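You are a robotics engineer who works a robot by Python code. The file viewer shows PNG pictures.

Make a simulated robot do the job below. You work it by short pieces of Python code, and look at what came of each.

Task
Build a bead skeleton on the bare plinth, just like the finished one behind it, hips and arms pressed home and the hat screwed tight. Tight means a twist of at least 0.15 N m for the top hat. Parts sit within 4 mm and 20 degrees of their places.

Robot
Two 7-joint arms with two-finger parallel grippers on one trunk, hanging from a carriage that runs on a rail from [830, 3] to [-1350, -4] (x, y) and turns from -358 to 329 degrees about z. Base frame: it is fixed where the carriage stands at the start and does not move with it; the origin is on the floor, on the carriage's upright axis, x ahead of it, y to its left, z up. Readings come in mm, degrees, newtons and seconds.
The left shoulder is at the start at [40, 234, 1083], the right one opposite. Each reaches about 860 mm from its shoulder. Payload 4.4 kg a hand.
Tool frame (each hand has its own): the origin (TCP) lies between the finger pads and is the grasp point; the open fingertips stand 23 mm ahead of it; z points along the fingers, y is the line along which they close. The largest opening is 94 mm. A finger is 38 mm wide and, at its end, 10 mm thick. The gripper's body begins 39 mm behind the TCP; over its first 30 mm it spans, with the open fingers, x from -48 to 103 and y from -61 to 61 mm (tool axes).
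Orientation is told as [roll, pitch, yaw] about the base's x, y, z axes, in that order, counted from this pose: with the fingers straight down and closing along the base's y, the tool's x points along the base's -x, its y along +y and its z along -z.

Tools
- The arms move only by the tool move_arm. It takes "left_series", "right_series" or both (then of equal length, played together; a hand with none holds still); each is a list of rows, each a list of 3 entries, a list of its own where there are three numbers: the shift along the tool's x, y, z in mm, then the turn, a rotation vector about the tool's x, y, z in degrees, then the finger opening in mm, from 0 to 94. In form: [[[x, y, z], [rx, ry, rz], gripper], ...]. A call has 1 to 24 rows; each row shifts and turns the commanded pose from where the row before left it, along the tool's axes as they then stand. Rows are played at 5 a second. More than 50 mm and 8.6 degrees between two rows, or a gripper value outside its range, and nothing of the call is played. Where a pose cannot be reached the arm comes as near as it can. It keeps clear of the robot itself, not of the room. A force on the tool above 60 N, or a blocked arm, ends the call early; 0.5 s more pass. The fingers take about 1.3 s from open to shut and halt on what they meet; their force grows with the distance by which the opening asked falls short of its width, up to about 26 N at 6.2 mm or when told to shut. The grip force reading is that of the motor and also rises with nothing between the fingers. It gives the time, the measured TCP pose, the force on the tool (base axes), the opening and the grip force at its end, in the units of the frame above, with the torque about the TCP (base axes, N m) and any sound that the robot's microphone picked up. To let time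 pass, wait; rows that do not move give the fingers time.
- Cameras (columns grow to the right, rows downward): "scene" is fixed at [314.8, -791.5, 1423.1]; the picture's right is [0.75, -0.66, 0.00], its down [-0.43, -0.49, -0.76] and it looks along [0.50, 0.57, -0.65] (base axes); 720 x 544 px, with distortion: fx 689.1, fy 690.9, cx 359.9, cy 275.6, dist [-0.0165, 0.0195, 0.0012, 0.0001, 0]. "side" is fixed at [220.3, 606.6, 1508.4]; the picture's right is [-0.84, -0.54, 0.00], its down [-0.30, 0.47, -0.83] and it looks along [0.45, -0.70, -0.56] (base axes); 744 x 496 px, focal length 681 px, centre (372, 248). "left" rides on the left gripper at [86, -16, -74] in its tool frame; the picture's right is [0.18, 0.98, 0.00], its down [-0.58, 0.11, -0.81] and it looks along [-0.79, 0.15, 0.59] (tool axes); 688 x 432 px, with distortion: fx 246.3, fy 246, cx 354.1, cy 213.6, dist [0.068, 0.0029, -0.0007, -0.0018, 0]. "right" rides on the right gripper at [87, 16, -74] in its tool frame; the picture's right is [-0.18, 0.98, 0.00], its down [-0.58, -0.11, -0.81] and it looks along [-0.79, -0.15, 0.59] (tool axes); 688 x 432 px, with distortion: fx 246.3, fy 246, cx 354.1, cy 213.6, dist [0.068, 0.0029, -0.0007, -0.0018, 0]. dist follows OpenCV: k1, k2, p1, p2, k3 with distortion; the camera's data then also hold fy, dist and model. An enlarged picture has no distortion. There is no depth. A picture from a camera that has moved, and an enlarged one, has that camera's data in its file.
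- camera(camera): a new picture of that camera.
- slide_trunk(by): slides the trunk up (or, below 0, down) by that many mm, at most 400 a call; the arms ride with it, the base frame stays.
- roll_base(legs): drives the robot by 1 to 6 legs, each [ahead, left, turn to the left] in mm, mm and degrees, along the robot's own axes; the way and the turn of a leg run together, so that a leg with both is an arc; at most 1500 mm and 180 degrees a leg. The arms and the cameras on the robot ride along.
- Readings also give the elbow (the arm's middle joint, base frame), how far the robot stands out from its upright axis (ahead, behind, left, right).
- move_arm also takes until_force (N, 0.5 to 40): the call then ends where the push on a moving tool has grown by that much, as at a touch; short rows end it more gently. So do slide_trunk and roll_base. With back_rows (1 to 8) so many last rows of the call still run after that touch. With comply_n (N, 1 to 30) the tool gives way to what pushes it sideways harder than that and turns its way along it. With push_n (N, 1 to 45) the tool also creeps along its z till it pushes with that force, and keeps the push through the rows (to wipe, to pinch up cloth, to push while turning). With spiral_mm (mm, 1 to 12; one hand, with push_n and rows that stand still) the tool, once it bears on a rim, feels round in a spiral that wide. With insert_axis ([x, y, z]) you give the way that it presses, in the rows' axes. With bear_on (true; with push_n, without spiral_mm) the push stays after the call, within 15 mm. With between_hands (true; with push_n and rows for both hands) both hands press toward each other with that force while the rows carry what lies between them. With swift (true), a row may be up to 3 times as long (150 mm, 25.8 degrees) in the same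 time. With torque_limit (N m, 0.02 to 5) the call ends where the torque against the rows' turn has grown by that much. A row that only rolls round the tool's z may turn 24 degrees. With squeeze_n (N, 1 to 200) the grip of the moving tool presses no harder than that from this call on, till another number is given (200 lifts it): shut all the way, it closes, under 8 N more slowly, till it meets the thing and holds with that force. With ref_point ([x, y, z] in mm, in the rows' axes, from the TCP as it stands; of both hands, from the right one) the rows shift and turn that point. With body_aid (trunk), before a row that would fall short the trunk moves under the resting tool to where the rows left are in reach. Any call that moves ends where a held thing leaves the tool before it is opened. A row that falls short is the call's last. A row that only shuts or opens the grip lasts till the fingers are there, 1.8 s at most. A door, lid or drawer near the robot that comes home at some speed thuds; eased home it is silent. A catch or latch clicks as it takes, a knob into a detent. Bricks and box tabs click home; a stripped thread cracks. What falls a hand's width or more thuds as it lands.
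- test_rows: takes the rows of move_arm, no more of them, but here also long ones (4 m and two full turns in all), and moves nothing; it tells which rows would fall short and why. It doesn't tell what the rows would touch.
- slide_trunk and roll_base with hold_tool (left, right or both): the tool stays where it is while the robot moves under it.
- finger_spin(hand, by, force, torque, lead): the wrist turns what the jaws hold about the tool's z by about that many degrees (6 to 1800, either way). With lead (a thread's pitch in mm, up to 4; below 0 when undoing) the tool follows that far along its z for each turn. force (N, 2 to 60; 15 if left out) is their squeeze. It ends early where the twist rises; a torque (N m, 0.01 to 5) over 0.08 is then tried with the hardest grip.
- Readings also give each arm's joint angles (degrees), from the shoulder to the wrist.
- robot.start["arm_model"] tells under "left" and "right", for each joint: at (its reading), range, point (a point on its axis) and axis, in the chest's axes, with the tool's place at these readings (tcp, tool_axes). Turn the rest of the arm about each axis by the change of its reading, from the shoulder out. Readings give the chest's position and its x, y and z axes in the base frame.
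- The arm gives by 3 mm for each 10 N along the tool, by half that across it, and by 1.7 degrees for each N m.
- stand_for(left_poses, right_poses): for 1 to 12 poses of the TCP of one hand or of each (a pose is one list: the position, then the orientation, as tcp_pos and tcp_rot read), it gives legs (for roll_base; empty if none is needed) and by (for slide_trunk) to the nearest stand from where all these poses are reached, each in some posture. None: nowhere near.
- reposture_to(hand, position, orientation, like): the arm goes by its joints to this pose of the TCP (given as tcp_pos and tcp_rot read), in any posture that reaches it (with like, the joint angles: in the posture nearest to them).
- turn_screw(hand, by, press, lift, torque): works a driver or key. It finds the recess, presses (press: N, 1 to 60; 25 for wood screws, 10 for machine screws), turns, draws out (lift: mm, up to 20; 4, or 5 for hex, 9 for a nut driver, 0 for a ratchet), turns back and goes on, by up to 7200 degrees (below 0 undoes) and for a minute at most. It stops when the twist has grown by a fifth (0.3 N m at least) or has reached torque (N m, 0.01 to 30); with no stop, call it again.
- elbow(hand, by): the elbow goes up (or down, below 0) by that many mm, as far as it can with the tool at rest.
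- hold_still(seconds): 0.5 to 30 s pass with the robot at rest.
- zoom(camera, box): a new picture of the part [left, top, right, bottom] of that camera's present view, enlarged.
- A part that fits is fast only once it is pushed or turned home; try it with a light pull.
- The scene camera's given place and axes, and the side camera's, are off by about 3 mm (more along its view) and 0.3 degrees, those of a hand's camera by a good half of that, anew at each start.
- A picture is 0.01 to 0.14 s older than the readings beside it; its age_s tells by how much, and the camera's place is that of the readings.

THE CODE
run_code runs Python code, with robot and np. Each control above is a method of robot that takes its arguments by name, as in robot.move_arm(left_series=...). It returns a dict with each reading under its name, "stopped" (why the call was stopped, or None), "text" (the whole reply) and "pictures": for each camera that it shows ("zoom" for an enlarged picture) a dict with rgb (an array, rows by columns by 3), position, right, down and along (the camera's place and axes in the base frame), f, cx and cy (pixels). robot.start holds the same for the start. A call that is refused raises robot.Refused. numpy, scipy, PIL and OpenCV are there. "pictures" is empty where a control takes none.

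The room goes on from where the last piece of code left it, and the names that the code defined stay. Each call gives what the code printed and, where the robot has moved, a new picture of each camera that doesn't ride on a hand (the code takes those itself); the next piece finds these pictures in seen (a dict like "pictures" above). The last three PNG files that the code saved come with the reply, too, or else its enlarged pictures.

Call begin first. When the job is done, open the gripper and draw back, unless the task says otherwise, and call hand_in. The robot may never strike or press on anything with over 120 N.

Request:
begin()

```text
The code runs in /workdir/runs/start0.
time: 0.0
left_tcp_pos: [591.7, 480.4, 1039.5]
left_tcp_rot: [0.0, 0.0, 0.0]
left_wrist_force: [0.3, 0.4, -0.7]
left_torque: [0.02, -0.03, 0.01]
left_finger_gap: 94.1
left_grasp_force: 0.0
left_joint angles: [114.7, 53.5, -112.4, 68.1, 104.1, -93.4, 12.1]
left_elbow: [269.6, 516.9, 1173.6]
right_tcp_pos: [424.1, -398.1, 1013.8]
right_tcp_rot: [-0.1, 0.0, 0.1]
right_wrist_force: [-0.4, -0.2, 1.3]
right_torque: [0.02, 0.0, 0.0]
right_finger_gap: 94.3
right_grasp_force: 0.0
right_joint angles: [63.7, 69.0, -41.7, 115.8, 91.8, -115.2, 43.2]
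right_elbow: [185.9, -576.2, 1033.4]
trunk travel left (down, up): [-300.0, 470.0]
robot x, y, heading: [2.7, 0.4, -0.2]
stands out: [640.0, 94.0, 593.0, 657.0]
chest position: [-1.0, 0.1, 1081.9]
chest axes: [[1.0, 0.0, 0.0], [0.0, 1.0, 0.0], [0.0, 0.0, 1.0]]
at 0 s; pictures: scene, side
```

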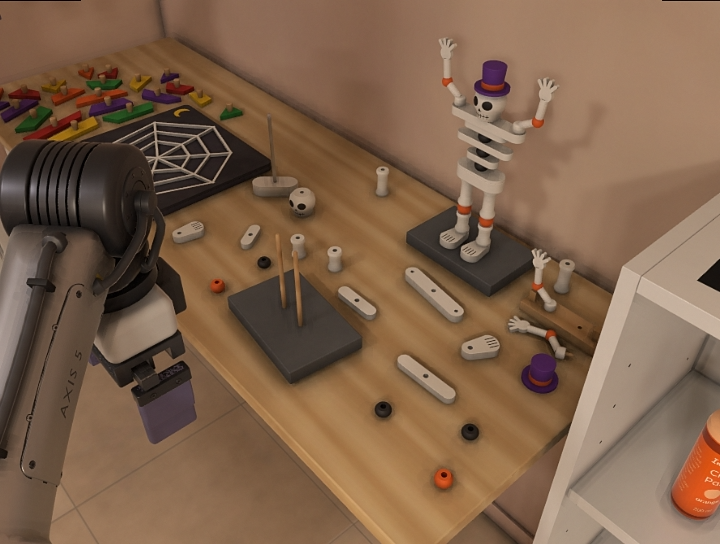

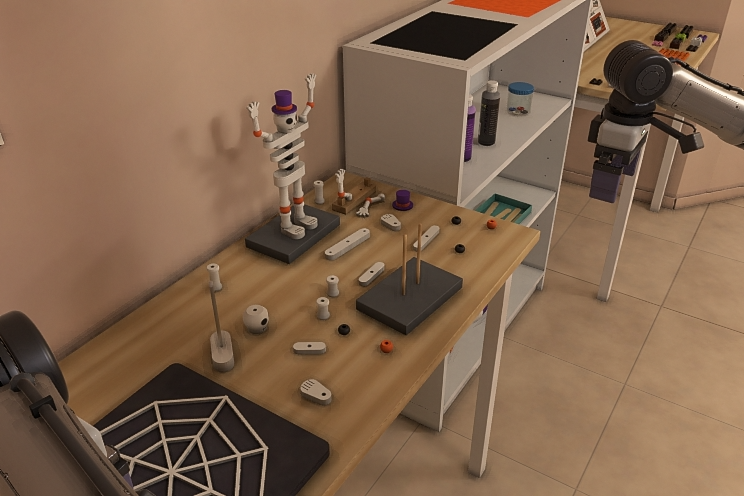

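```python
from PIL import Image
import cv2, json
print(robot.start.keys())
print(robot.start['arm_model'])
def save(p,name):
    Image.fromarray(np.asarray(p['rgb']).astype(np.uint8)).save(name)
z=robot.zoom(camera='scene',box=[400,20,620,300]); print(z['pictures']['zoom']['rgb'].shape, {k:v for k,v in z['pictures']['zoom'].items() if k!='rgb'})
z2=robot.zoom(camera='side',box=[220,60,400,270])
z3=robot.zoom(camera='scene',box=[150,100,400,390])
```

```text
dict_keys(['stopped', 'text', 'time', 'left_tcp_pos', 'left_tcp_rot', 'left_wrist_force', 'left_torque', 'left_finger_gap', 'left_grasp_force', 'left_joint angles', 'left_elbow', 'right_tcp_pos', 'right_tcp_rot', 'right_wrist_force', 'right_torque', 'right_finger_gap', 'right_grasp_force', 'right_joint angles', 'right_elbow', 'trunk travel left (down, up)', 'robot x, y, heading', 'stands out', 'chest position', 'chest axes', 'pictures', 'arm_model'])
{'left': {'at': [114.69, 53.52, -112.41, 68.08, 104.14, -93.42, 12.12], 'range': [[-66.0, 170.0], [-23.0, 147.0], [-147.0, 147.0], [2.0, 144.0], [-164.0, 164.0], [-115.0, 115.0], [-172.0, 172.0]], 'point': [[40.0, 161.4, 0.0], [40.0, 234.3, 0.0], [100.7, 324.7, 27.9], [268.4, 518.3, 91.9], [376.0, 526.2, 105.7], [592.0, 479.8, 118.9], [592.0, 479.8, 63.9]], 'axis': [[0.0, -1.0, 0.0], [-0.4177, 0.0, 0.9086], [-0.5402, -0.8041, -0.2483], [0.1077, 0.2266, -0.968], [-0.976, 0.2097, -0.0595], [-0.2101, -0.9777, 0.0], [0.0001, 0.0, 1.0]], 'slides': [False, False, False, False, False, False, False], 'tcp': [592.0, 479.8, -43.1], 'tool_axes': [[-1.0, 0.0001, 0.0001], [0.0001, 1.0, 0.0], [-0.0001, 0.0, -1.0]]}, 'right': {'at': [63.73, 69.04, -41.65, 115.81, 91.82, -115.16, 43.21], 'range': [[-66.0, 170.0], [-23.0, 147.0], [-147.0, 147.0], [2.0, 144.0], [-164.0, 164.0], [-115.0, 115.0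], [-172.0, 172.0]], 'point': [[40.0, -161.4, 0.0], [40.0, -234.4, 0.0], [76.0, -339.3, -17.8], [187.9, -576.6, -46.9], [277.6, -535.1, -1.7], [423.5, -397.7, 92.3], [423.5, -397.8, 37.3]], 'axis': [[0.0, -1.0, 0.0], [-0.4426, 0.0, -0.8967], [0.3208, -0.9338, -0.1583], [-0.3316, -0.2673, 0.9048], [0.6591, 0.6205, 0.4249], [0.6852, -0.7284, 0.0009], [0.0003, -0.0009, -1.0]], 'slides': [False, False, False, False, False, False, False], 'tcp': [423.6, -397.9, -69.7], 'tool_axes': [[-1.0, -0.0007, -0.0003], [-0.0007, 1.0, -0.0009], [0.0003, -0.0009, -1.0]]}}
(546, 720, 3) {'position': array([ 314.8, -791.5, 1423.1]), 'right': array([ 0.7496, -0.6619,  0.    ]), 'down': array([-0.4314, -0.4885, -0.7584]), 'along': array([ 0.502 ,  0.5685, -0.6517]), 'f': 1342.4, 'cx': 66.6, 'cy': 499.0, 'age_s': 0.065}
at 0 s; pictures: 002_zoom.png, 003_zoom.png, 004_zoom.png
```

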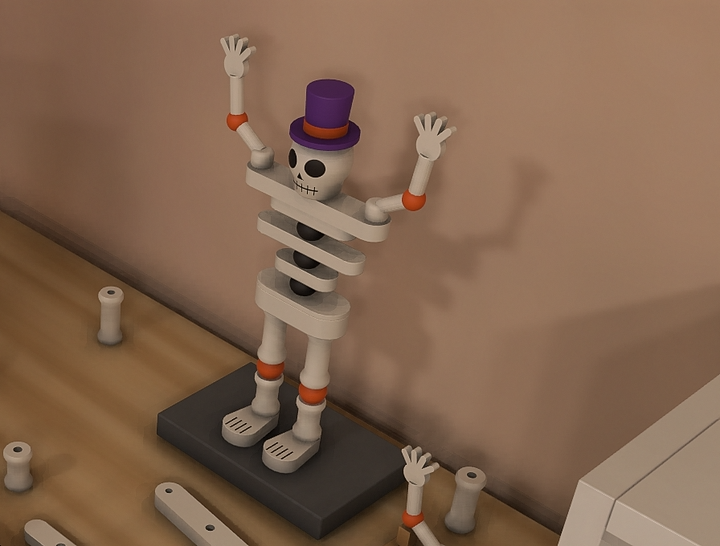

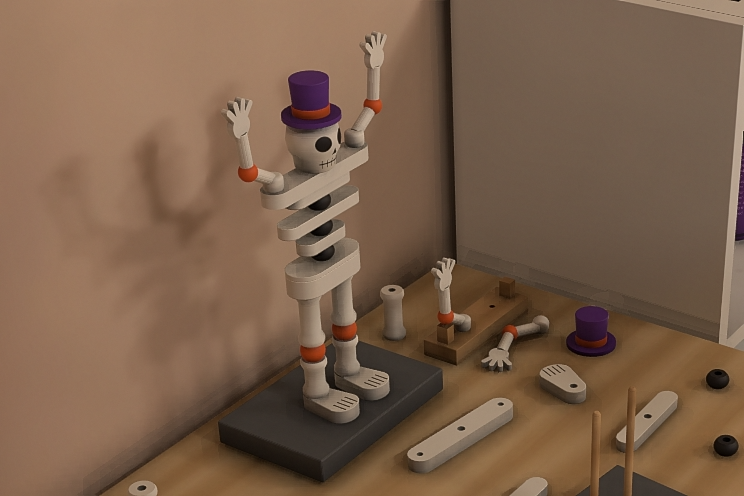

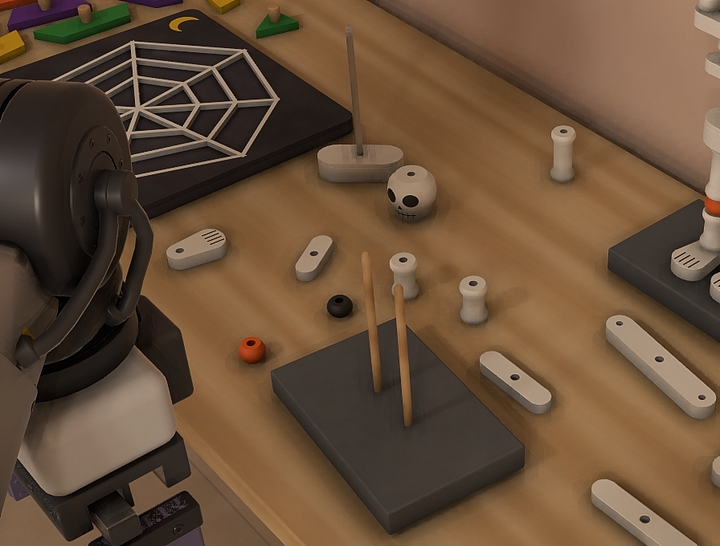

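```python
z=robot.zoom(camera='scene',box=[430,30,570,140])
z2=robot.zoom(camera='scene',box=[430,100,550,200])
z3=robot.zoom(camera='scene',box=[420,180,540,280])
```

```text
at 0 s; pictures: 005_zoom.png, 006_zoom.png, 007_zoom.png
```

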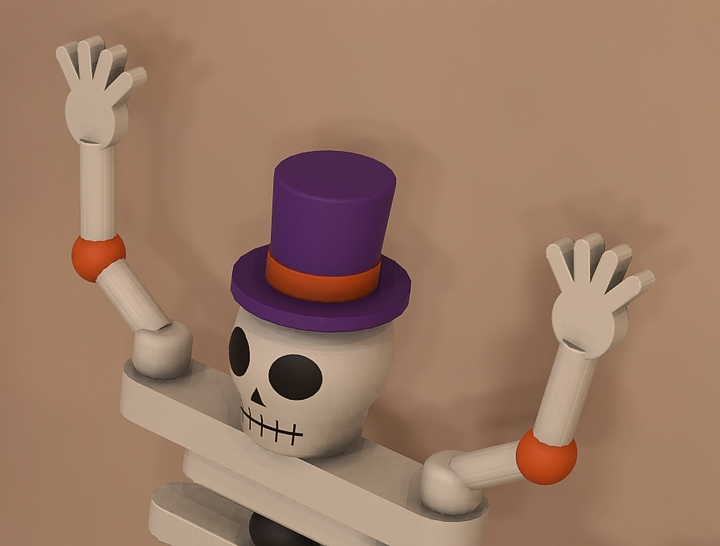

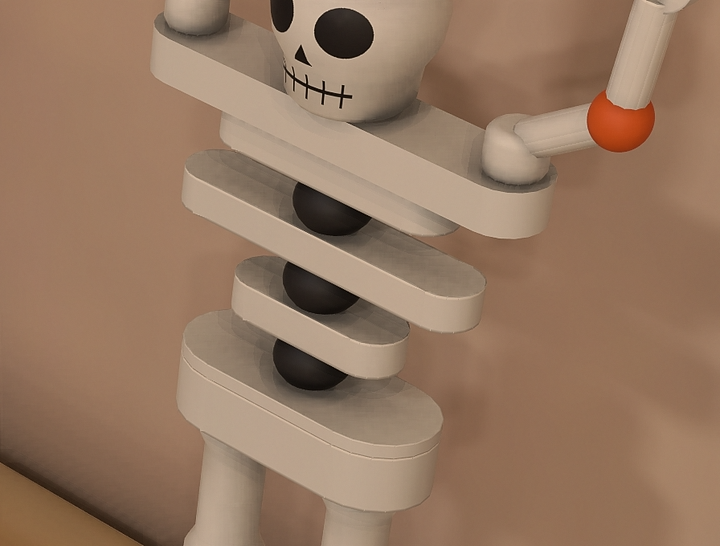

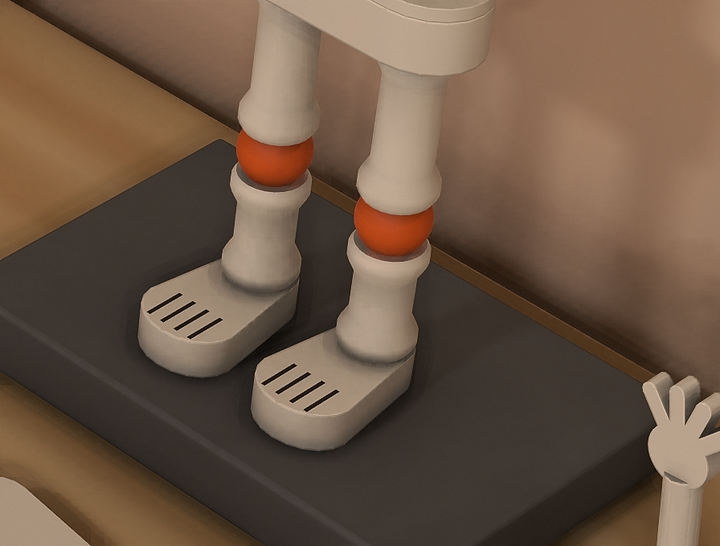

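```python
z=robot.zoom(camera='side',box=[230,65,350,165])
z2=robot.zoom(camera='side',box=[235,135,345,245])
z3=robot.zoom(camera='scene',box=[480,235,610,400])
```

```text
at 0 s; pictures: 008_zoom.png, 009_zoom.png, 010_zoom.png
```

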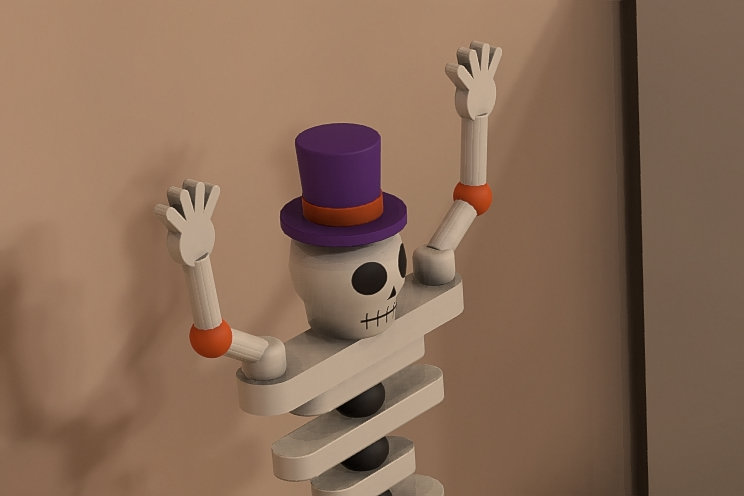

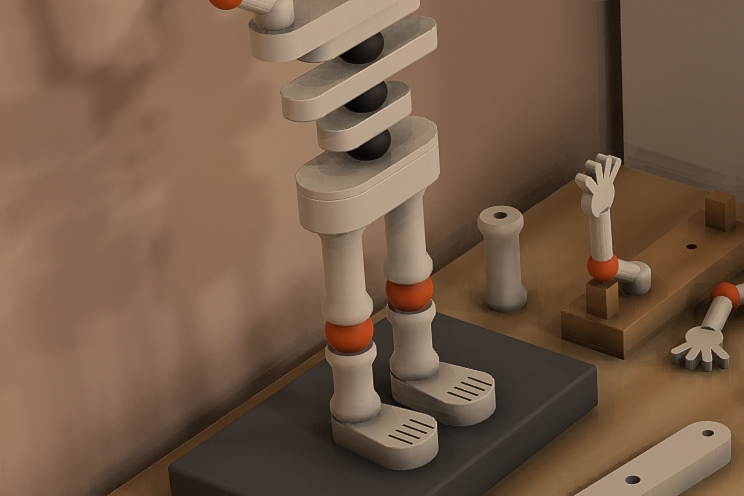

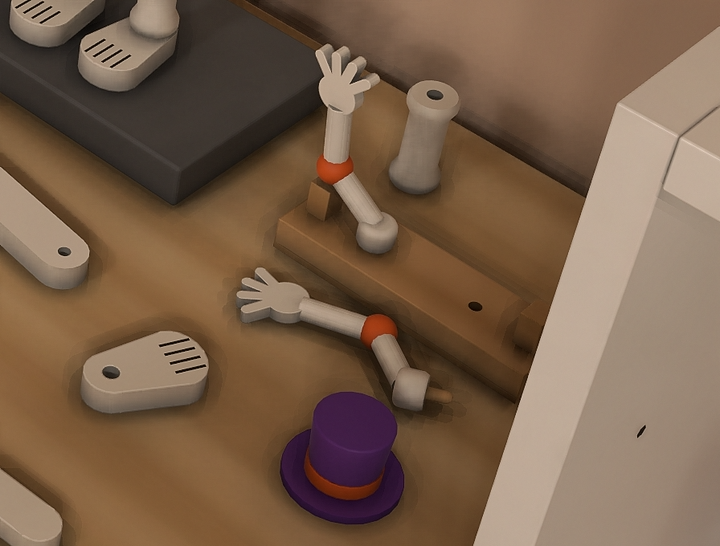

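```python
from scipy.spatial.transform import Rotation as Rot
def ray(p,u,v):
    f=p['f']; fy=p.get('fy',f)
    if 'dist' in p and p['dist'] is not None:
        K=np.array([[f,0,p['cx']],[0,fy,p['cy']],[0,0,1.]])
        xy=cv2.undistortPointsIter(np.array([[[u,v]]],float),K,np.array(p['dist'],float),None,None,(3,100,1e-9))[0,0]
    else: xy=((u-p['cx'])/f,(v-p['cy'])/fy)
    d=np.array(p['right'])*xy[0]+np.array(p['down'])*xy[1]+np.array(p['along'])
    return np.array(p['position'],float), d/np.linalg.norm(d)
def proj(p,X):
    X=np.atleast_2d(np.array(X,float))-np.array(p['position'])
    c=np.stack([X@np.array(p['right']),X@np.array(p['down']),X@np.array(p['along'])],1)
    f=p['f']; fy=p.get('fy',f)
    K=np.array([[f,0,p['cx']],[0,fy,p['cy']],[0,0,1.]])
    d=np.array(p['dist'],float) if p.get('dist') is not None else np.zeros(5)
    return cv2.projectPoints(c,np.zeros(3),np.zeros(3),K,d)[0][:,0]
def onz(p,u,v,z):
    o,d=ray(p,u,v); return o+d*(z-o[2])/d[2]
def tri(*obs):
    A=np.zeros((3,3));b=np.zeros(3); rs=[]
    for p,u,v in obs:
        o,d=ray(p,u,v); M=np.eye(3)-np.outer(d,d); A+=M;b+=M@o; rs.append((o,M))
    X=np.linalg.solve(A,b)
    return X,[round(float(np.linalg.norm(M@(X-o))),1) for o,M in rs]
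np.set_printoptions(precision=2,suppress=True,linewidth=160)
def Z(cam,box):
    return robot.zoom(camera=cam,box=box)['pictures']['zoom']
def cam(c):
    return robot.camera(camera=c)['pictures'][c]
sc0=robot.start['pictures']['scene']; sd0=robot.start['pictures']['side']
print({k:v for k,v in sc0.items() if k!='rgb'})
A1=Z('scene',[210,215,390,385]); A2=Z('side',[340,210,480,345]); A3=Z('side',[180,250,360,410])
```

```text
{'position': array([ 314.8, -791.5, 1423.1]), 'right': array([ 0.75, -0.66,  0.  ]), 'down': array([-0.43, -0.49, -0.76]), 'along': array([ 0.5 ,  0.57, -0.65]), 'f': 689.1, 'cx': 359.9, 'cy': 275.6, 'fy': 690.9, 'dist': array([-0.02,  0.02,  0.  ,  0.  ,  0.  ]), 'model': 'radial', 'age_s': 0.065}
at 0 s; pictures: 011_zoom.png, 012_zoom.png, 013_zoom.png
```

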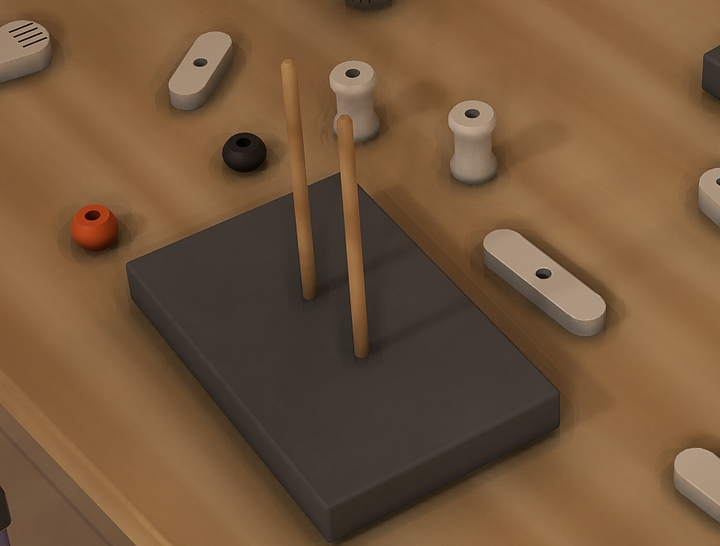

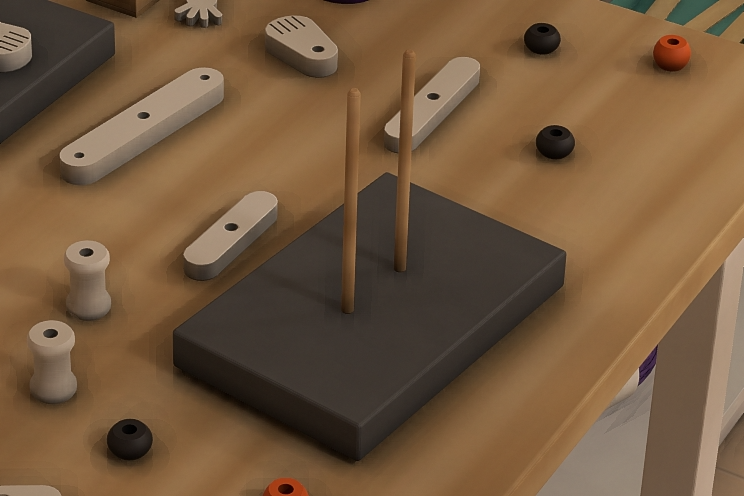

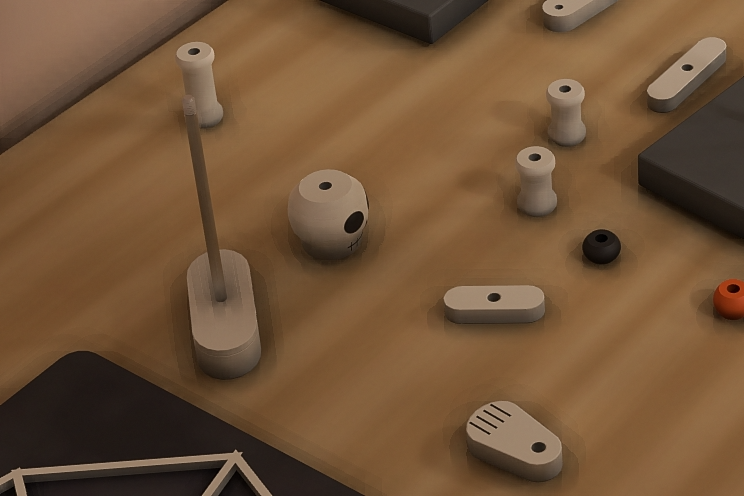

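```python
def T(n,*o):
    X,r=tri(*o); print(n,X,r); return X
T('rodL tip',(A1,288,61),(A2,354,90))
T('rodR tip',(A1,344,117),(A2,410,53))
T('rodL base',(A1,309,296),(A2,348,310))
T('rodR base',(A1,362,354),(A2,401,268))
T('pl c1',(A1,127,264),(A2,359,426))
T('pl c2',(A1,331,511),(A2,566,252))
T('pl c3',(A1,559,393),(A2,387,172))
T('pl c4',(A1,343,172),(A2,173,331))
T('pl c2 low',(A1,332,542),(A2,565,283))
T('shin1',(A1,353,73),(A2,50,333))
T('shin2',(A1,472,113),(A2,86,252))
T('rib mid',(A1,543,273),(A2,231,227))
T('black1',(A1,243,143),(A2,129,429))
T('orange1',(A1,92,215),(A2,286,488))
T('rib small',(A1,200,62),(A3,494,297))
B1=Z('scene',[160,105,400,280]); B2=Z('scene',[360,240,610,500]); B3=Z('side',[300,160,510,270])
```

```text
rodL tip [ 687.98 -212.9   904.03] [2.0, 2.0]
rodR tip [ 683.06 -254.48  903.67] [2.3, 2.3]
rodL base [ 687.23 -212.56  780.22] [1.9, 1.9]
rodR base [ 682.6  -254.95  780.37] [1.9, 1.9]
pl c1 [ 640.96 -143.88  779.14] [2.2, 2.2]
pl c2 [ 622.62 -312.71  778.33] [2.1, 2.1]
pl c3 [ 729.75 -323.85  779.01] [1.5, 1.5]
pl c4 [ 748.71 -155.74  778.66] [1.6, 1.6]
pl c2 low [ 621.72 -312.21  760.19] [2.5, 2.5]
shin1 [ 788.2  -112.52  789.49] [1.9, 1.9]
shin2 [ 810.67 -172.49  789.71] [1.8, 1.8]
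rib mid [ 780.97 -255.42  765.87] [1.7, 1.7]
black1 [733.77 -97.36 767.51] [1.9, 1.9]
orange1 [651.04 -98.53 771.47] [2.2, 2.2]
rib small [755.26 -30.54 765.58] [2.2, 2.2]
at 0 s; pictures: 014_zoom.png, 015_zoom.png, 016_zoom.png
```

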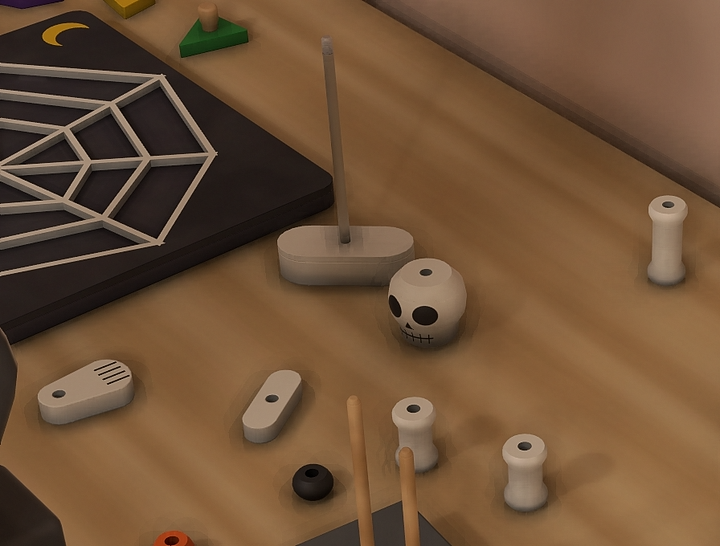

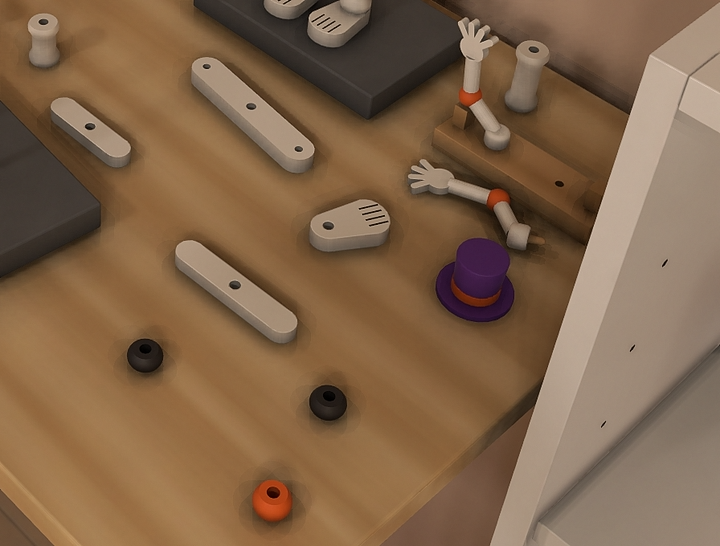

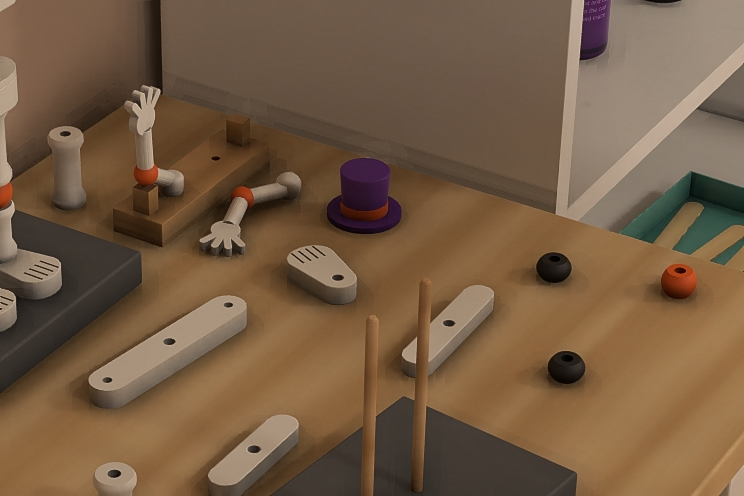

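```python
T('spine tip',(B1,326,39),(A3,189,98))
T('spine base',(B1,345,241),(A3,221,299))
T('skull',(B1,426,272),(A3,325,185))
T('thigh1',(B1,668,204),(A3,194,51))
T('foot1 hole',(B1,58,394),(A3,538,447))
T('foot1 toe',(B1,113,372),(A3,490,417))
T('sh L',(B2,206,66),(B3,107,380))
T('sh C',(B2,251,106),(B3,169,341))
T('sh R',(B2,298,149),(B3,228,305))
T('foot2 hole',(B2,328,226),(B3,338,277))
T('foot2 toe',(B2,374,213),(B3,312,253))
T('rib long',(B2,235,285),(B3,449,323))
T('black2',(B2,145,348),(B3,567,358))
T('black3',(B2,328,395),(B3,554,260))
T('orange2',(B2,273,492),(B3,680,270))
T('hat',(B2,482,256),(B3,364,170))
T('thigh2',(B2,533,49),(B3,65,134))
T('rack hole',(B2,559,184),(B3,216,158))
T('arm1 elbow',(B2,470,97),(B3,146,175))
T('arm1 sh',(B2,497,137),(B3,173,182))
T('arm1 palm',(B2,475,46),(B3,143,115))
T('arm2 elbow',(B2,498,198),(B3,243,196))
T('arm2 sh',(B2,518,236),(B3,289,185))
T('arm2 palm',(B2,436,180),(B3,226,235))
M1=Z('scene',[400,20,620,300]); M2=Z('side',[220,60,400,270])
T('m hat top',(M1,330,90),(M2,308,79))
T('m elbow L',(M1,237,122),(M2,247,173))
T('m elbow R',(M1,414,200),(M2,373,106))
T('m sh L',(M1,261,157),(M2,272,183))
T('m sh R',(M1,376,210),(M2,354,138))
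T('m knee L',(M1,270,370),(M2,313,353))
T('m knee R',(M1,313,393),(M2,345,330))
T('m toe L',(M1,238,424),(M2,341,406))
T('m toe R',(M1,279,450),(M2,373,380))
T('m pl',(M1,158,416),(M2,322,461))
T('m pl2',(M1,320,516),(M2,442,369))
```

```text
spine tip [865.56  53.4  902.22] [1.7, 1.7]
spine base [865.63  54.43 774.55] [2.2, 2.2]
skull [863.09 -26.51 795.36] [1.9, 1.9]
thigh1 [1000.36  -71.7   802.99] [1.6, 1.6]
foot1 hole [671.86  44.45 767.81] [2.3, 2.3]
foot1 toe [703.14  41.34 768.26] [2.5, 2.5]
sh L [ 881.69 -263.94  767.52] [1.5, 1.5]
sh C [ 875.   -313.91  767.72] [1.4, 1.4]
sh R [ 868.02 -363.33  767.46] [1.2, 1.2]
foot2 hole [ 830.49 -422.72  767.97] [1.2, 1.2]
foot2 toe [ 857.26 -435.75  769.88] [2.3, 2.3]
rib long [ 753.93 -417.32  766.17] [1.5, 1.5]
black2 [ 680.13 -417.93  768.79] [1.7, 1.7]
black3 [ 734.04 -508.13  768.04] [1.6, 1.6]
orange2 [ 664.51 -531.85  771.94] [1.4, 1.4]
hat [ 865.   -509.62  787.55] [0.9, 0.9]
thigh2 [1027.72 -424.91  803.2 ] [1.1, 1.1]
rack hole [ 965.19 -497.16  771.52] [0.9, 0.9]
arm1 elbow [ 965.58 -422.12  794.85] [1.1, 1.1]
arm1 sh [ 964.31 -448.2   778.1 ] [1.2, 1.2]
arm1 palm [ 963.86 -418.78  837.2 ] [0.8, 0.8]
arm2 elbow [ 931.56 -476.17  765.06] [1.3, 1.3]
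arm2 sh [ 915.18 -503.85  764.34] [1.0, 1.0]
arm2 palm [ 918.82 -437.67  760.6 ] [1.5, 1.5]
m hat top [ 987.76 -284.64 1059.39] [0.9, 0.9]
m elbow L [ 988.11 -208.43 1011.03] [0.7, 0.7]
m elbow R [ 987.53 -361.37 1011.89] [1.0, 1.0]
m sh L [ 987.42 -233.55  993.8 ] [1.1, 1.1]
m sh R [ 987.36 -334.55  993.97] [1.0, 1.0]
m knee L [ 987.22 -263.75  829.35] [1.0, 1.0]
m knee R [ 987.06 -306.35  830.92] [1.2, 1.2]
m toe L [ 959.15 -260.72  789.32] [1.7, 1.7]
m toe R [ 958.03 -304.37  791.49] [0.6, 0.6]
m pl [ 932.15 -201.22  777.54] [1.0, 1.0]
m pl2 [ 932.16 -367.3   780.26] [2.1, 2.1]
at 0 s; pictures: 017_zoom.png, 018_zoom.png
```

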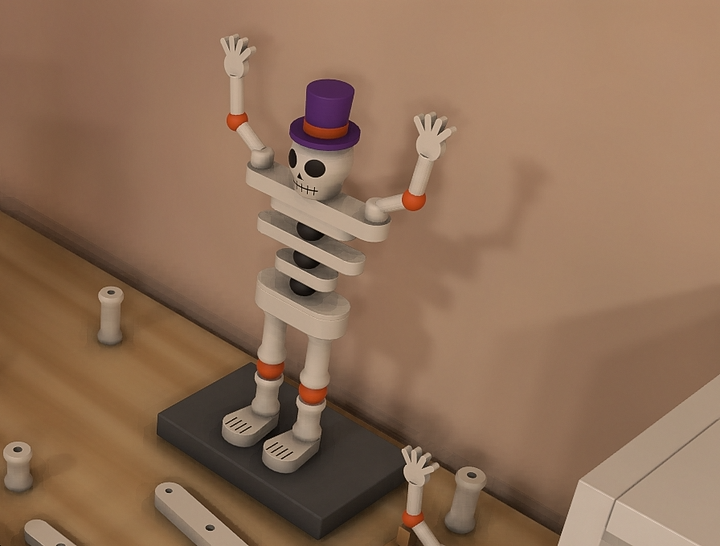

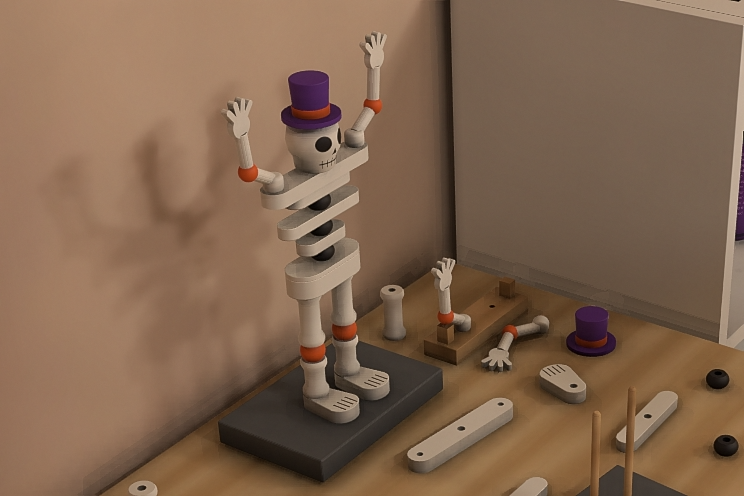

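```python
g1=Z('side',[560,70,720,215]); g2=Z('scene',[60,250,240,460])
r=cam('right'); save(r,'r.png'); print({k:v for k,v in r.items() if k!='rgb'})
save(g1,'g1.png'); save(g2,'g2.png')
for u,v in [(540,232),(400,400)]: print('edge',onz(sd0,u,v,755))
for u,v in [(420,544),(200,345),(570,425),(165,38),(600,288)]: print('edge sc',onz(sc0,u,v,755))
print('shelf',tri((sc0,623,266),(sd0,467,68)))
```

```text
{'position': array([ 338.1, -381. , 1088. ]), 'right': array([ 0.18,  0.98, -0.  ]), 'down': array([ 0.58, -0.11,  0.81]), 'along': array([ 0.79, -0.15, -0.59]), 'f': 246.3, 'cx': 354.1, 'cy': 213.6, 'fy': 246.0, 'dist': array([ 0.07,  0.  , -0.  , -0.  ,  0.  ]), 'model': 'radial', 'age_s': 0.048}
edge [ 572.4  -571.91  755.  ]
edge [574.5  -16.84 755.  ]
edge sc [ 596.95 -565.06  755.  ]
edge sc [ 576.01 -173.64  755.  ]
edge sc [ 836.89 -577.97  755.  ]
edge sc [1065.86  793.93  755.  ]
edge sc [1073.97 -461.27  755.  ]
shelf (array([ 779.05, -603.66, 1050.43]), [1.4, 1.4])
at 0 s; pictures: r.png, g1.png, g2.png
```

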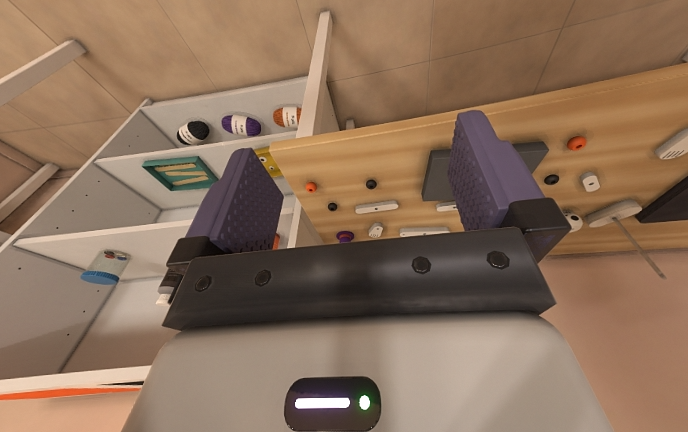

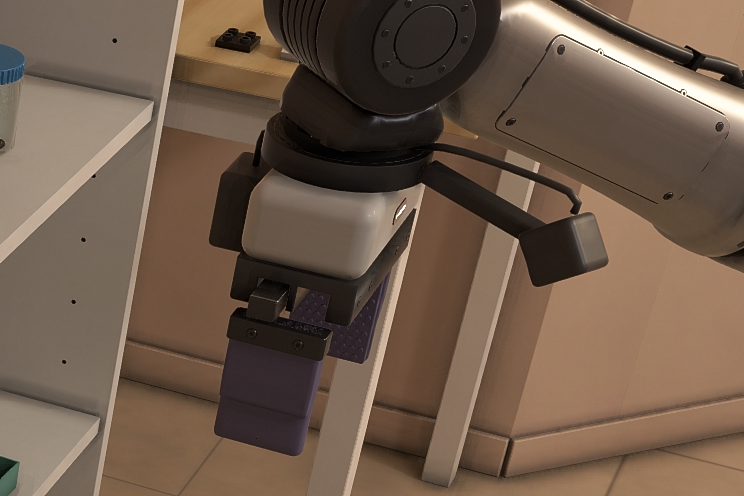

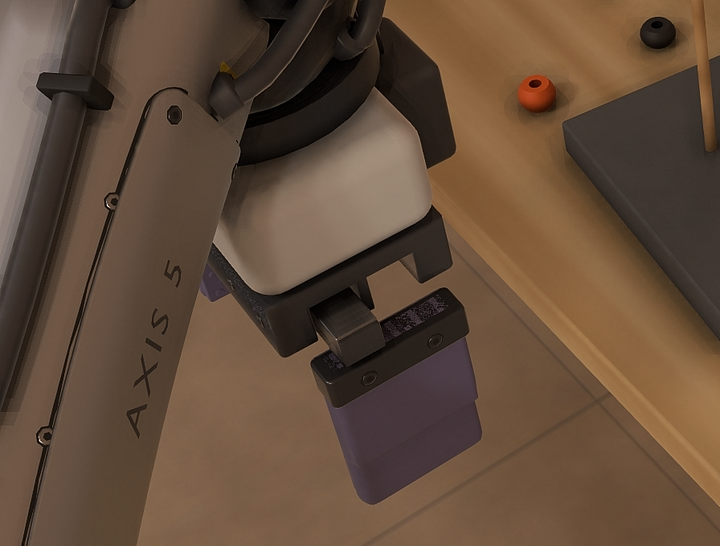

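```python
R0=np.diag([-1.,1,-1])
def Rof(rpy): return Rot.from_euler('xyz',rpy,degrees=True).as_matrix()@R0
def rpyof(R): return Rot.from_matrix(R@R0.T).as_euler('xyz',degrees=True)
S=robot.start
def pose(h,s=None):
    s=s or S
    return np.array(s[h+'_tcp_pos'],float),Rof(s[h+'_tcp_rot'])
def boxpts(b):
    return np.array([[x,y,z] for x in b[0] for y in b[1] for z in b[2]],float)
ED=[(i,j) for i in range(8) for j in range(i+1,8) if bin(i^j).count('1')==1]
def drawbox(img,p,b,P,R,col):
    uv=proj(p,boxpts(b)@R.T+P)
    for i,j in ED: cv2.line(img,tuple(np.round(uv[i]).astype(int)),tuple(np.round(uv[j]).astype(int)),col,1,cv2.LINE_AA)
P,R=pose('right')
boxes=[([-19,19],[47,57],[-25,23]),([-19,19],[-57,-47],[-25,23]),([-24,24],[-45,45],[-55,-39]),([-28,28],[-42,42],[-100,-55]),([-48,-28],[-20,20],[-105,-60]),([72,103],[0,32],[-92,-58])]
for n,p in (('g1',g1),('g2',g2)):
    im=np.ascontiguousarray(p['rgb']).copy()
    for b,c in zip(boxes,[(255,255,0),(255,255,0),(0,255,0),(0,255,255),(255,0,255),(255,0,0)]): drawbox(im,p,b,P,R,c)
    Image.fromarray(im).resize((im.shape[1]*3//2,im.shape[0]*3//2)).save(n+'.png')
# from right hand cam: rail corners on plane z=-39
for u,v in [(188,259),(519,227),(163,325),(555,303),(235,149),(251,148),(461,111),(481,111),(541,315),(182,333)]:
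    o,d=ray(r,u,v); o=R.T@(o-P); d=R.T@d
    print((u,v),'z-39',o+d*(-39-o[2])/d[2],'x19',o+d*(19-o[0])/d[0],'x24',o+d*(24-o[0])/d[0])
```

```text
(188, 259) z-39 [ 24.82 -46.7  -39.  ] x19 [ 19.   -52.77 -35.65] x24 [ 24.   -47.55 -38.53]
(519, 227) z-39 [ 25.15  48.38 -39.  ] x19 [ 19.    51.54 -35.44] x24 [ 24.    48.97 -38.34]
(163, 325) z-39 [ -44.94 -115.77  -39.  ] x19 [ 19.   -50.86 -56.21] x24 [ 24.   -45.79 -57.55]
(555, 303) z-39 [-43.47  82.83 -39.  ] x19 [ 19.    51.12 -56.  ] x24 [ 24.    48.58 -57.36]
(235, 149) z-39 [ 61.43  -8.73 -39.  ] x19 [ 19.   -53.42  21.91] x24 [ 24.   -48.15  14.73]
(251, 148) z-39 [ 61.17  -5.9  -39.  ] x19 [ 19.   -45.06  20.92] x24 [ 24.   -40.42  13.81]
(461, 111) z-39 [ 61.62  29.11 -39.  ] x19 [19.   50.1  22.68] x24 [24.   47.64 15.45]
(481, 111) z-39 [ 60.99  32.04 -39.  ] x19 [19.   57.11 20.22] x24 [24.   54.12 13.17]
(541, 315) z-39 [-64.11  84.78 -39.  ] x19 [ 19.    47.31 -58.51] x24 [ 24.    45.06 -59.68]
(182, 333) z-39 [ -66.32 -121.61  -39.  ] x19 [ 19.   -43.89 -58.74] x24 [ 24.   -39.33 -59.89]
at 0 s; pictures: g1.png, g2.png
```

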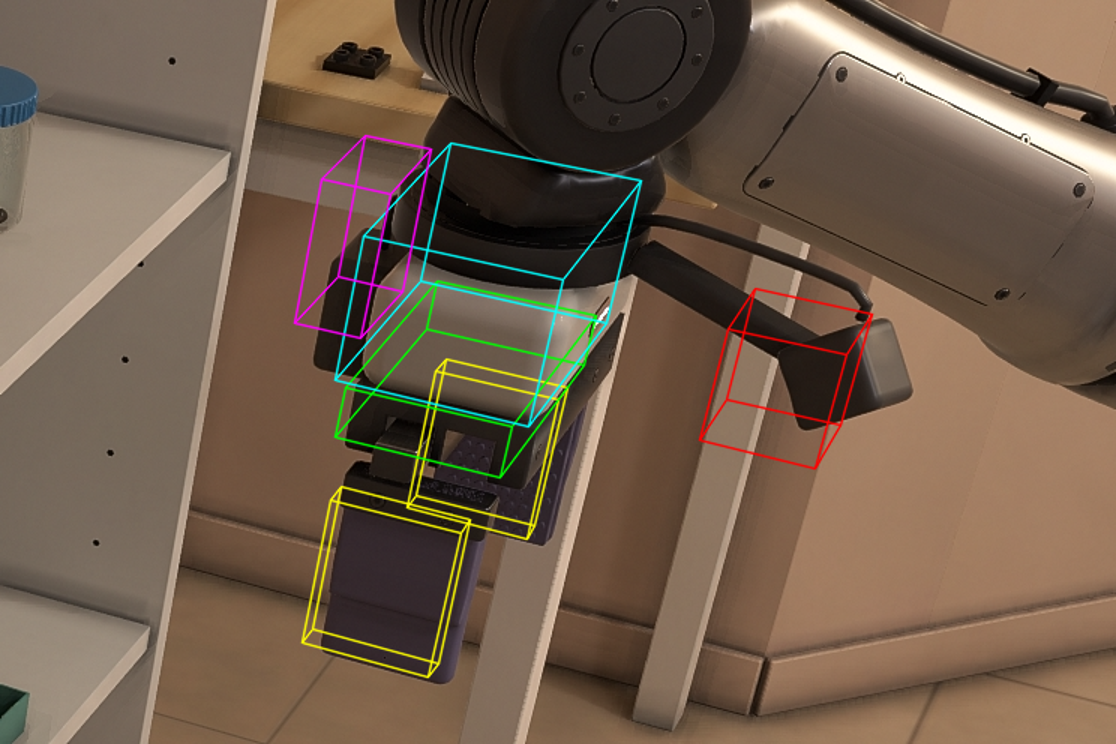

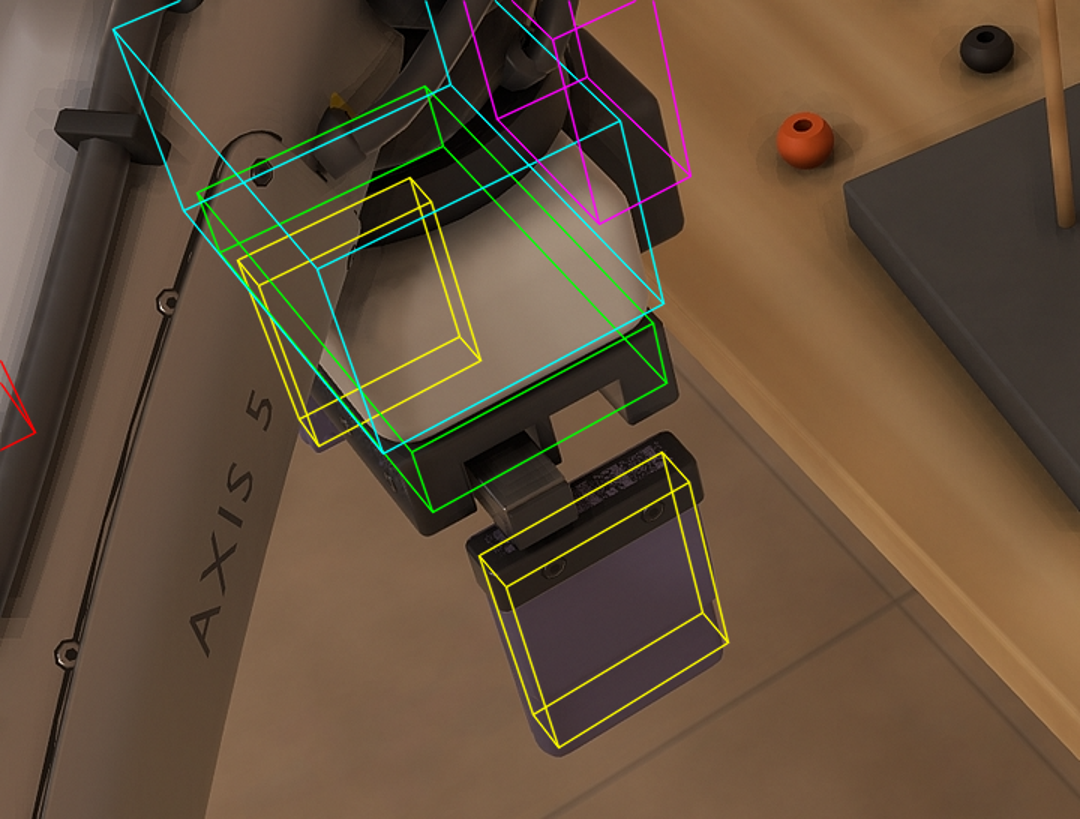

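```python
AM=robot.start['arm_model']
def fk(h,q,chest=None,axes=None):
    m=AM[h]; Rr=np.eye(3); t=np.zeros(3); pts=[]
    for i in range(7):
        p=np.array(m['point'][i]); a=np.array(m['axis'][i]); a=a/np.linalg.norm(a)
        pts.append(Rr@p+t)
        Ri=Rot.from_rotvec(a*np.radians(q[i]-m['at'][i])).as_matrix()
        t=Rr@(p-Ri@p)+t; Rr=Rr@Ri
    tcp=Rr@np.array(m['tcp'])+t; Rt=Rr@np.array(m['tool_axes']).T
    c=np.array(S['chest position']) if chest is None else np.array(chest)
    return tcp+c,Rt,np.array(pts)+c
print(fk('right',S['right_joint angles']))
def Rdown(yaw=0,tilt=0):
    # yaw about base z; tilt>0 puts the camera side (+x tool) up
    return Rof([0,0,yaw])@Rot.from_euler('y',tilt,degrees=True).as_matrix().T if False else Rof([0,0,yaw])@Rot.from_euler('y',tilt,degrees=True).as_matrix()
print(Rdown(180,30))
def pl(P,R): return [float(x) for x in P]+[float(x) for x in rpyof(R)]
poses=[pl([685,-234,800],Rdown(0)),pl([685,-234,1080],Rdown(0)),pl([865,54,780],Rdown(0)),pl([1000,-72,810],Rdown(0)),pl([1028,-425,810],Rdown(0)),pl([664,-532,780],Rdown(0)),pl([865,-510,790],Rdown(0))]
o=robot.stand_for(right_poses=poses); print(o['text'])
o=robot.stand_for(right_poses=poses[:3]+poses[5:]); print(o['text'])
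```

```text
(array([ 422.61, -397.66, 1011.68]), array([[-1., -0., -0.],
       [-0.,  1., -0.],
       [ 0., -0., -1.]]), array([[  39.  , -161.3 , 1081.9 ],
       [  39.  , -234.3 , 1081.9 ],
       [  75.06, -339.17, 1064.05],
       [ 187.1 , -576.39, 1034.79],
       [ 276.84, -534.84, 1079.87],
       [ 422.78, -397.35, 1173.68],
       [ 422.69, -397.49, 1118.68]]))
[[ 0.87 -0.    0.5 ]
 [-0.   -1.   -0.  ]
 [ 0.5   0.   -0.87]]
legs: [[372.0, 1.2, 0.0]]
by: 0.0
legs: [[372.0, 1.2, 0.0]]
by: 0.0
at 0 s; pictures: scene, side
```

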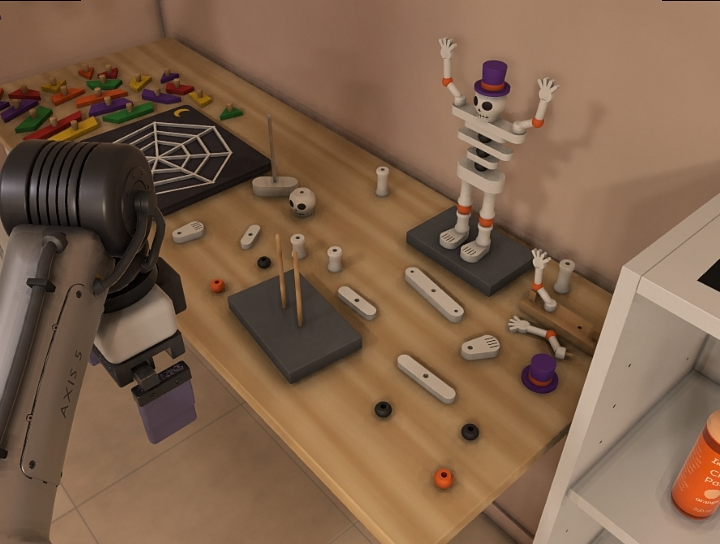

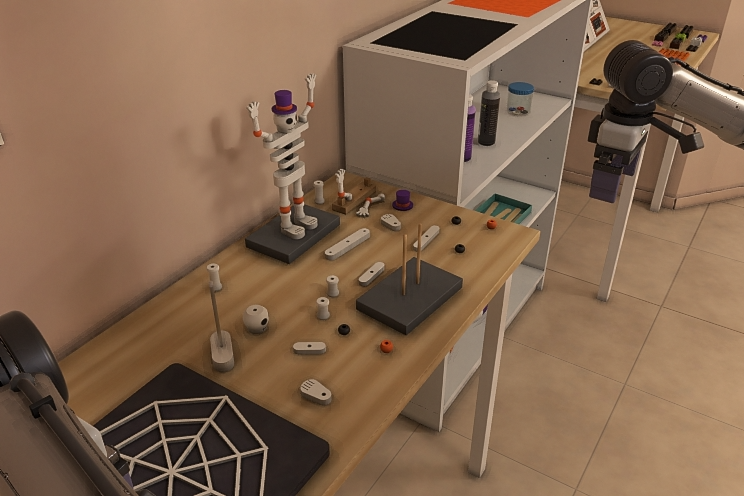

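```python
import time
def upd(o):
    global S
    S={k:v for k,v in o.items()}
    return o
def st(h='right'):
    print(h,'t',S['time'],'P',S[h+'_tcp_pos'],'rot',S[h+'_tcp_rot'],'F',S[h+'_wrist_force'],'T',S[h+'_torque'],'gap',S[h+'_finger_gap'],'gf',S[h+'_grasp_force'],'q',S[h+'_joint angles'],'el',S[h+'_elbow'],'stop',S['stopped'])
o=upd(robot.slide_trunk(by=80)); print(o['text'])
o=upd(robot.roll_base(legs=[[270,0,0]])); print(o['text'])
```

```text
time: 1.5
left_tcp_pos: [589.8, 480.1, 1118.5]
left_tcp_rot: [0.0, 0.0, 0.0]
left_wrist_force: [-0.1, -0.3, 1.6]
left_torque: [-0.01, 0.0, -0.01]
left_finger_gap: 94.1
left_grasp_force: 0.0
left_joint angles: [115.0, 53.5, -112.7, 68.0, 104.3, -93.5, 12.1]
left_elbow: [269.8, 519.0, 1257.1]
right_tcp_pos: [424.0, -398.4, 1093.0]
right_tcp_rot: [-0.1, 0.0, 0.1]
right_wrist_force: [0.2, -0.6, -0.4]
right_torque: [0.01, 0.01, -0.01]
right_finger_gap: 94.3
right_grasp_force: 0.1
right_joint angles: [64.2, 69.0, -41.9, 115.7, 92.0, -115.3, 43.2]
right_elbow: [187.2, -576.4, 1115.0]
trunk travel left (down, up): [-380.0, 390.0]
robot x, y, heading: [2.7, 0.4, -0.2]
stands out: [640.0, 94.0, 593.0, 657.0]
chest position: [-0.1, -0.3, 1160.7]
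chest axes: [[1.0, 0.0, -0.0001], [0.0, 1.0, 0.0], [0.0001, 0.0, 1.0]]
time: 3.8
left_tcp_pos: [861.3, 482.1, 1120.0]
left_tcp_rot: [0.0, -0.1, 0.2]
left_wrist_force: [-0.2, -0.5, 0.3]
left_torque: [0.04, 0.0, -0.03]
left_finger_gap: 94.1
left_grasp_force: 0.0
left_joint angles: [115.0, 53.4, -112.6, 68.0, 104.3, -93.6, 12.1]
left_elbow: [536.3, 518.3, 1253.7]
right_tcp_pos: [698.1, -396.1, 1093.9]
right_tcp_rot: [-0.1, 0.0, 0.3]
right_wrist_force: [0.0, 0.2, -1.2]
right_torque: [-0.01, 0.01, 0.0]
right_finger_gap: 94.3
right_grasp_force: 0.0
right_joint angles: [64.2, 69.0, -41.9, 115.7, 92.0, -115.3, 43.3]
right_elbow: [461.9, -575.3, 1116.6]
trunk travel left (down, up): [-378.0, 392.0]
robot x, y, heading: [269.4, 0.3, 0.4]
stands out: [640.0, 94.0, 593.0, 657.0]
chest position: [271.1, 1.0, 1161.6]
chest axes: [[1.0, 0.0041, 0.0003], [-0.0041, 1.0, 0.0], [-0.0003, 0.0, 1.0]]
at 4 s; pictures: scene, side
```

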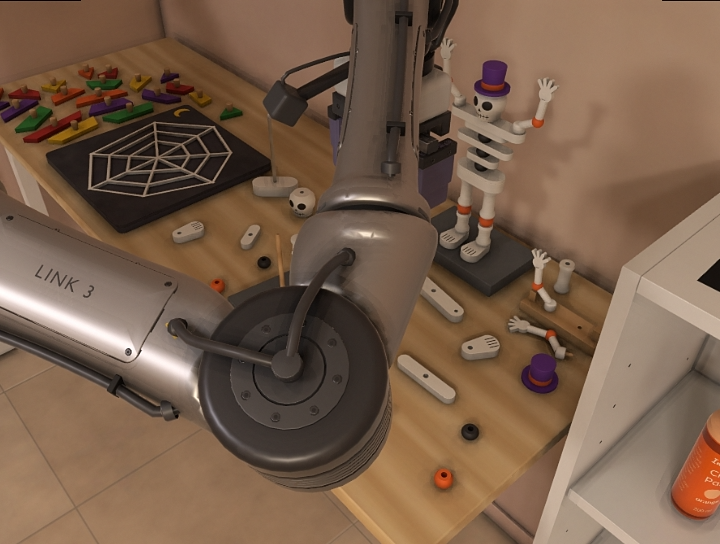

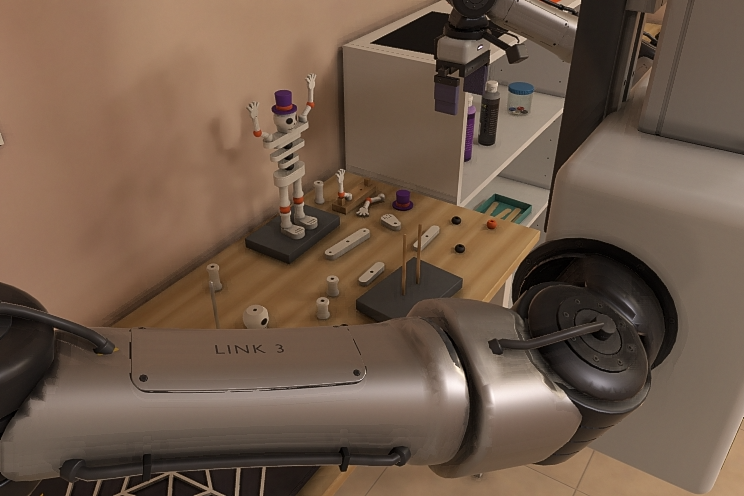

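```python
GR={'left':94.,'right':94.}
def mkrows(P0,R0_,wps,g0,step=35,astep=7.5):
    rows=[];Pc=np.array(P0,float);Rc=R0_.copy()
    for P1,R1,g in wps:
        P1=np.array(P1,float); R1=Rc if R1 is None else R1; g=g0 if g is None else g
        rv=Rot.from_matrix(Rc.T@R1).as_rotvec(degrees=True); d=P1-Pc
        n=max(1,int(np.ceil(max(np.linalg.norm(d)/step,np.linalg.norm(rv)/astep))))
        dR=Rot.from_rotvec(rv/n,degrees=True).as_matrix()
        for i in range(n):
            rows.append([(Rc.T@d/n).tolist(),(rv/n).tolist(),float(g)]); Rc=Rc@dR
        Pc=P1; g0=g
    return rows
def play(h,rows,**kw):
    for i in range(0,len(rows),24):
        o=upd(robot.move_arm(**{h+'_series':rows[i:i+24]},**kw)); GR[h]=rows[min(i+23,len(rows)-1)][2]
        if o['stopped']: print('STOPPED',o['stopped']); break
    return o
def test(h,wps,step=35):
    P,R=pose(h); rows=mkrows(P,R,wps,GR[h],step=200,astep=30)
    o=robot.test_rows(**{h+'_series':rows[:24]}); return o['text']
def path(h,wps,step=35,astep=7.5,**kw):
    P,R=pose(h); o=play(h,mkrows(P,R,wps,GR[h],step,astep),**kw)
    e=np.array(wps[-1][0])-pose(h)[0]
    if np.linalg.norm(e)>3: print('pos err',e)
    return o
def go(h,P=None,R=None,g=None,**kw):
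    if P is None: P=pose(h)[0]
    return path(h,[(P,R,g)],**kw)
print(test('right',[([700,-234,1000],Rdown(0),None)]))
o=go('right',[700,-234,1000],Rdown(0)); print(o['text']); print(o['pictures'].keys())
r=cam('right'); save(r,'r.png')
```

```text
every row is in reach
time: 5.4
left_tcp_pos: [861.5, 482.0, 1119.9]
left_tcp_rot: [0.0, -0.1, 0.2]
left_wrist_force: [-0.4, 0.2, 0.2]
left_torque: [0.04, -0.01, 0.01]
left_finger_gap: 94.1
left_grasp_force: 0.1
left_joint angles: [115.2, 53.3, -112.6, 67.8, 104.4, -93.8, 12.0]
left_elbow: [535.7, 519.4, 1251.0]
right_tcp_pos: [699.8, -232.8, 998.8]
right_tcp_rot: [-0.2, 0.0, 0.3]
right_wrist_force: [1.0, 0.4, 0.2]
right_torque: [0.03, 0.0, 0.01]
right_finger_gap: 94.3
right_grasp_force: 0.0
right_joint angles: [71.3, 53.2, -66.5, 123.8, 85.2, -103.1, 67.7]
right_elbow: [549.5, -518.3, 1091.7]
right joints allow a turn about the tool's z of: [100.0, -240.0]
trunk travel left (down, up): [-378.0, 392.0]
robot x, y, heading: [269.9, 0.3, 0.4]
stands out: [640.0, 94.0, 593.0, 593.0]
chest position: [271.8, -0.3, 1157.3]
chest axes: [[1.0, 0.004, -0.0001], [-0.004, 1.0, -0.0001], [0.0001, 0.0001, 1.0]]
dict_keys([])
at 5 s; pictures: scene, side, r.png
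```

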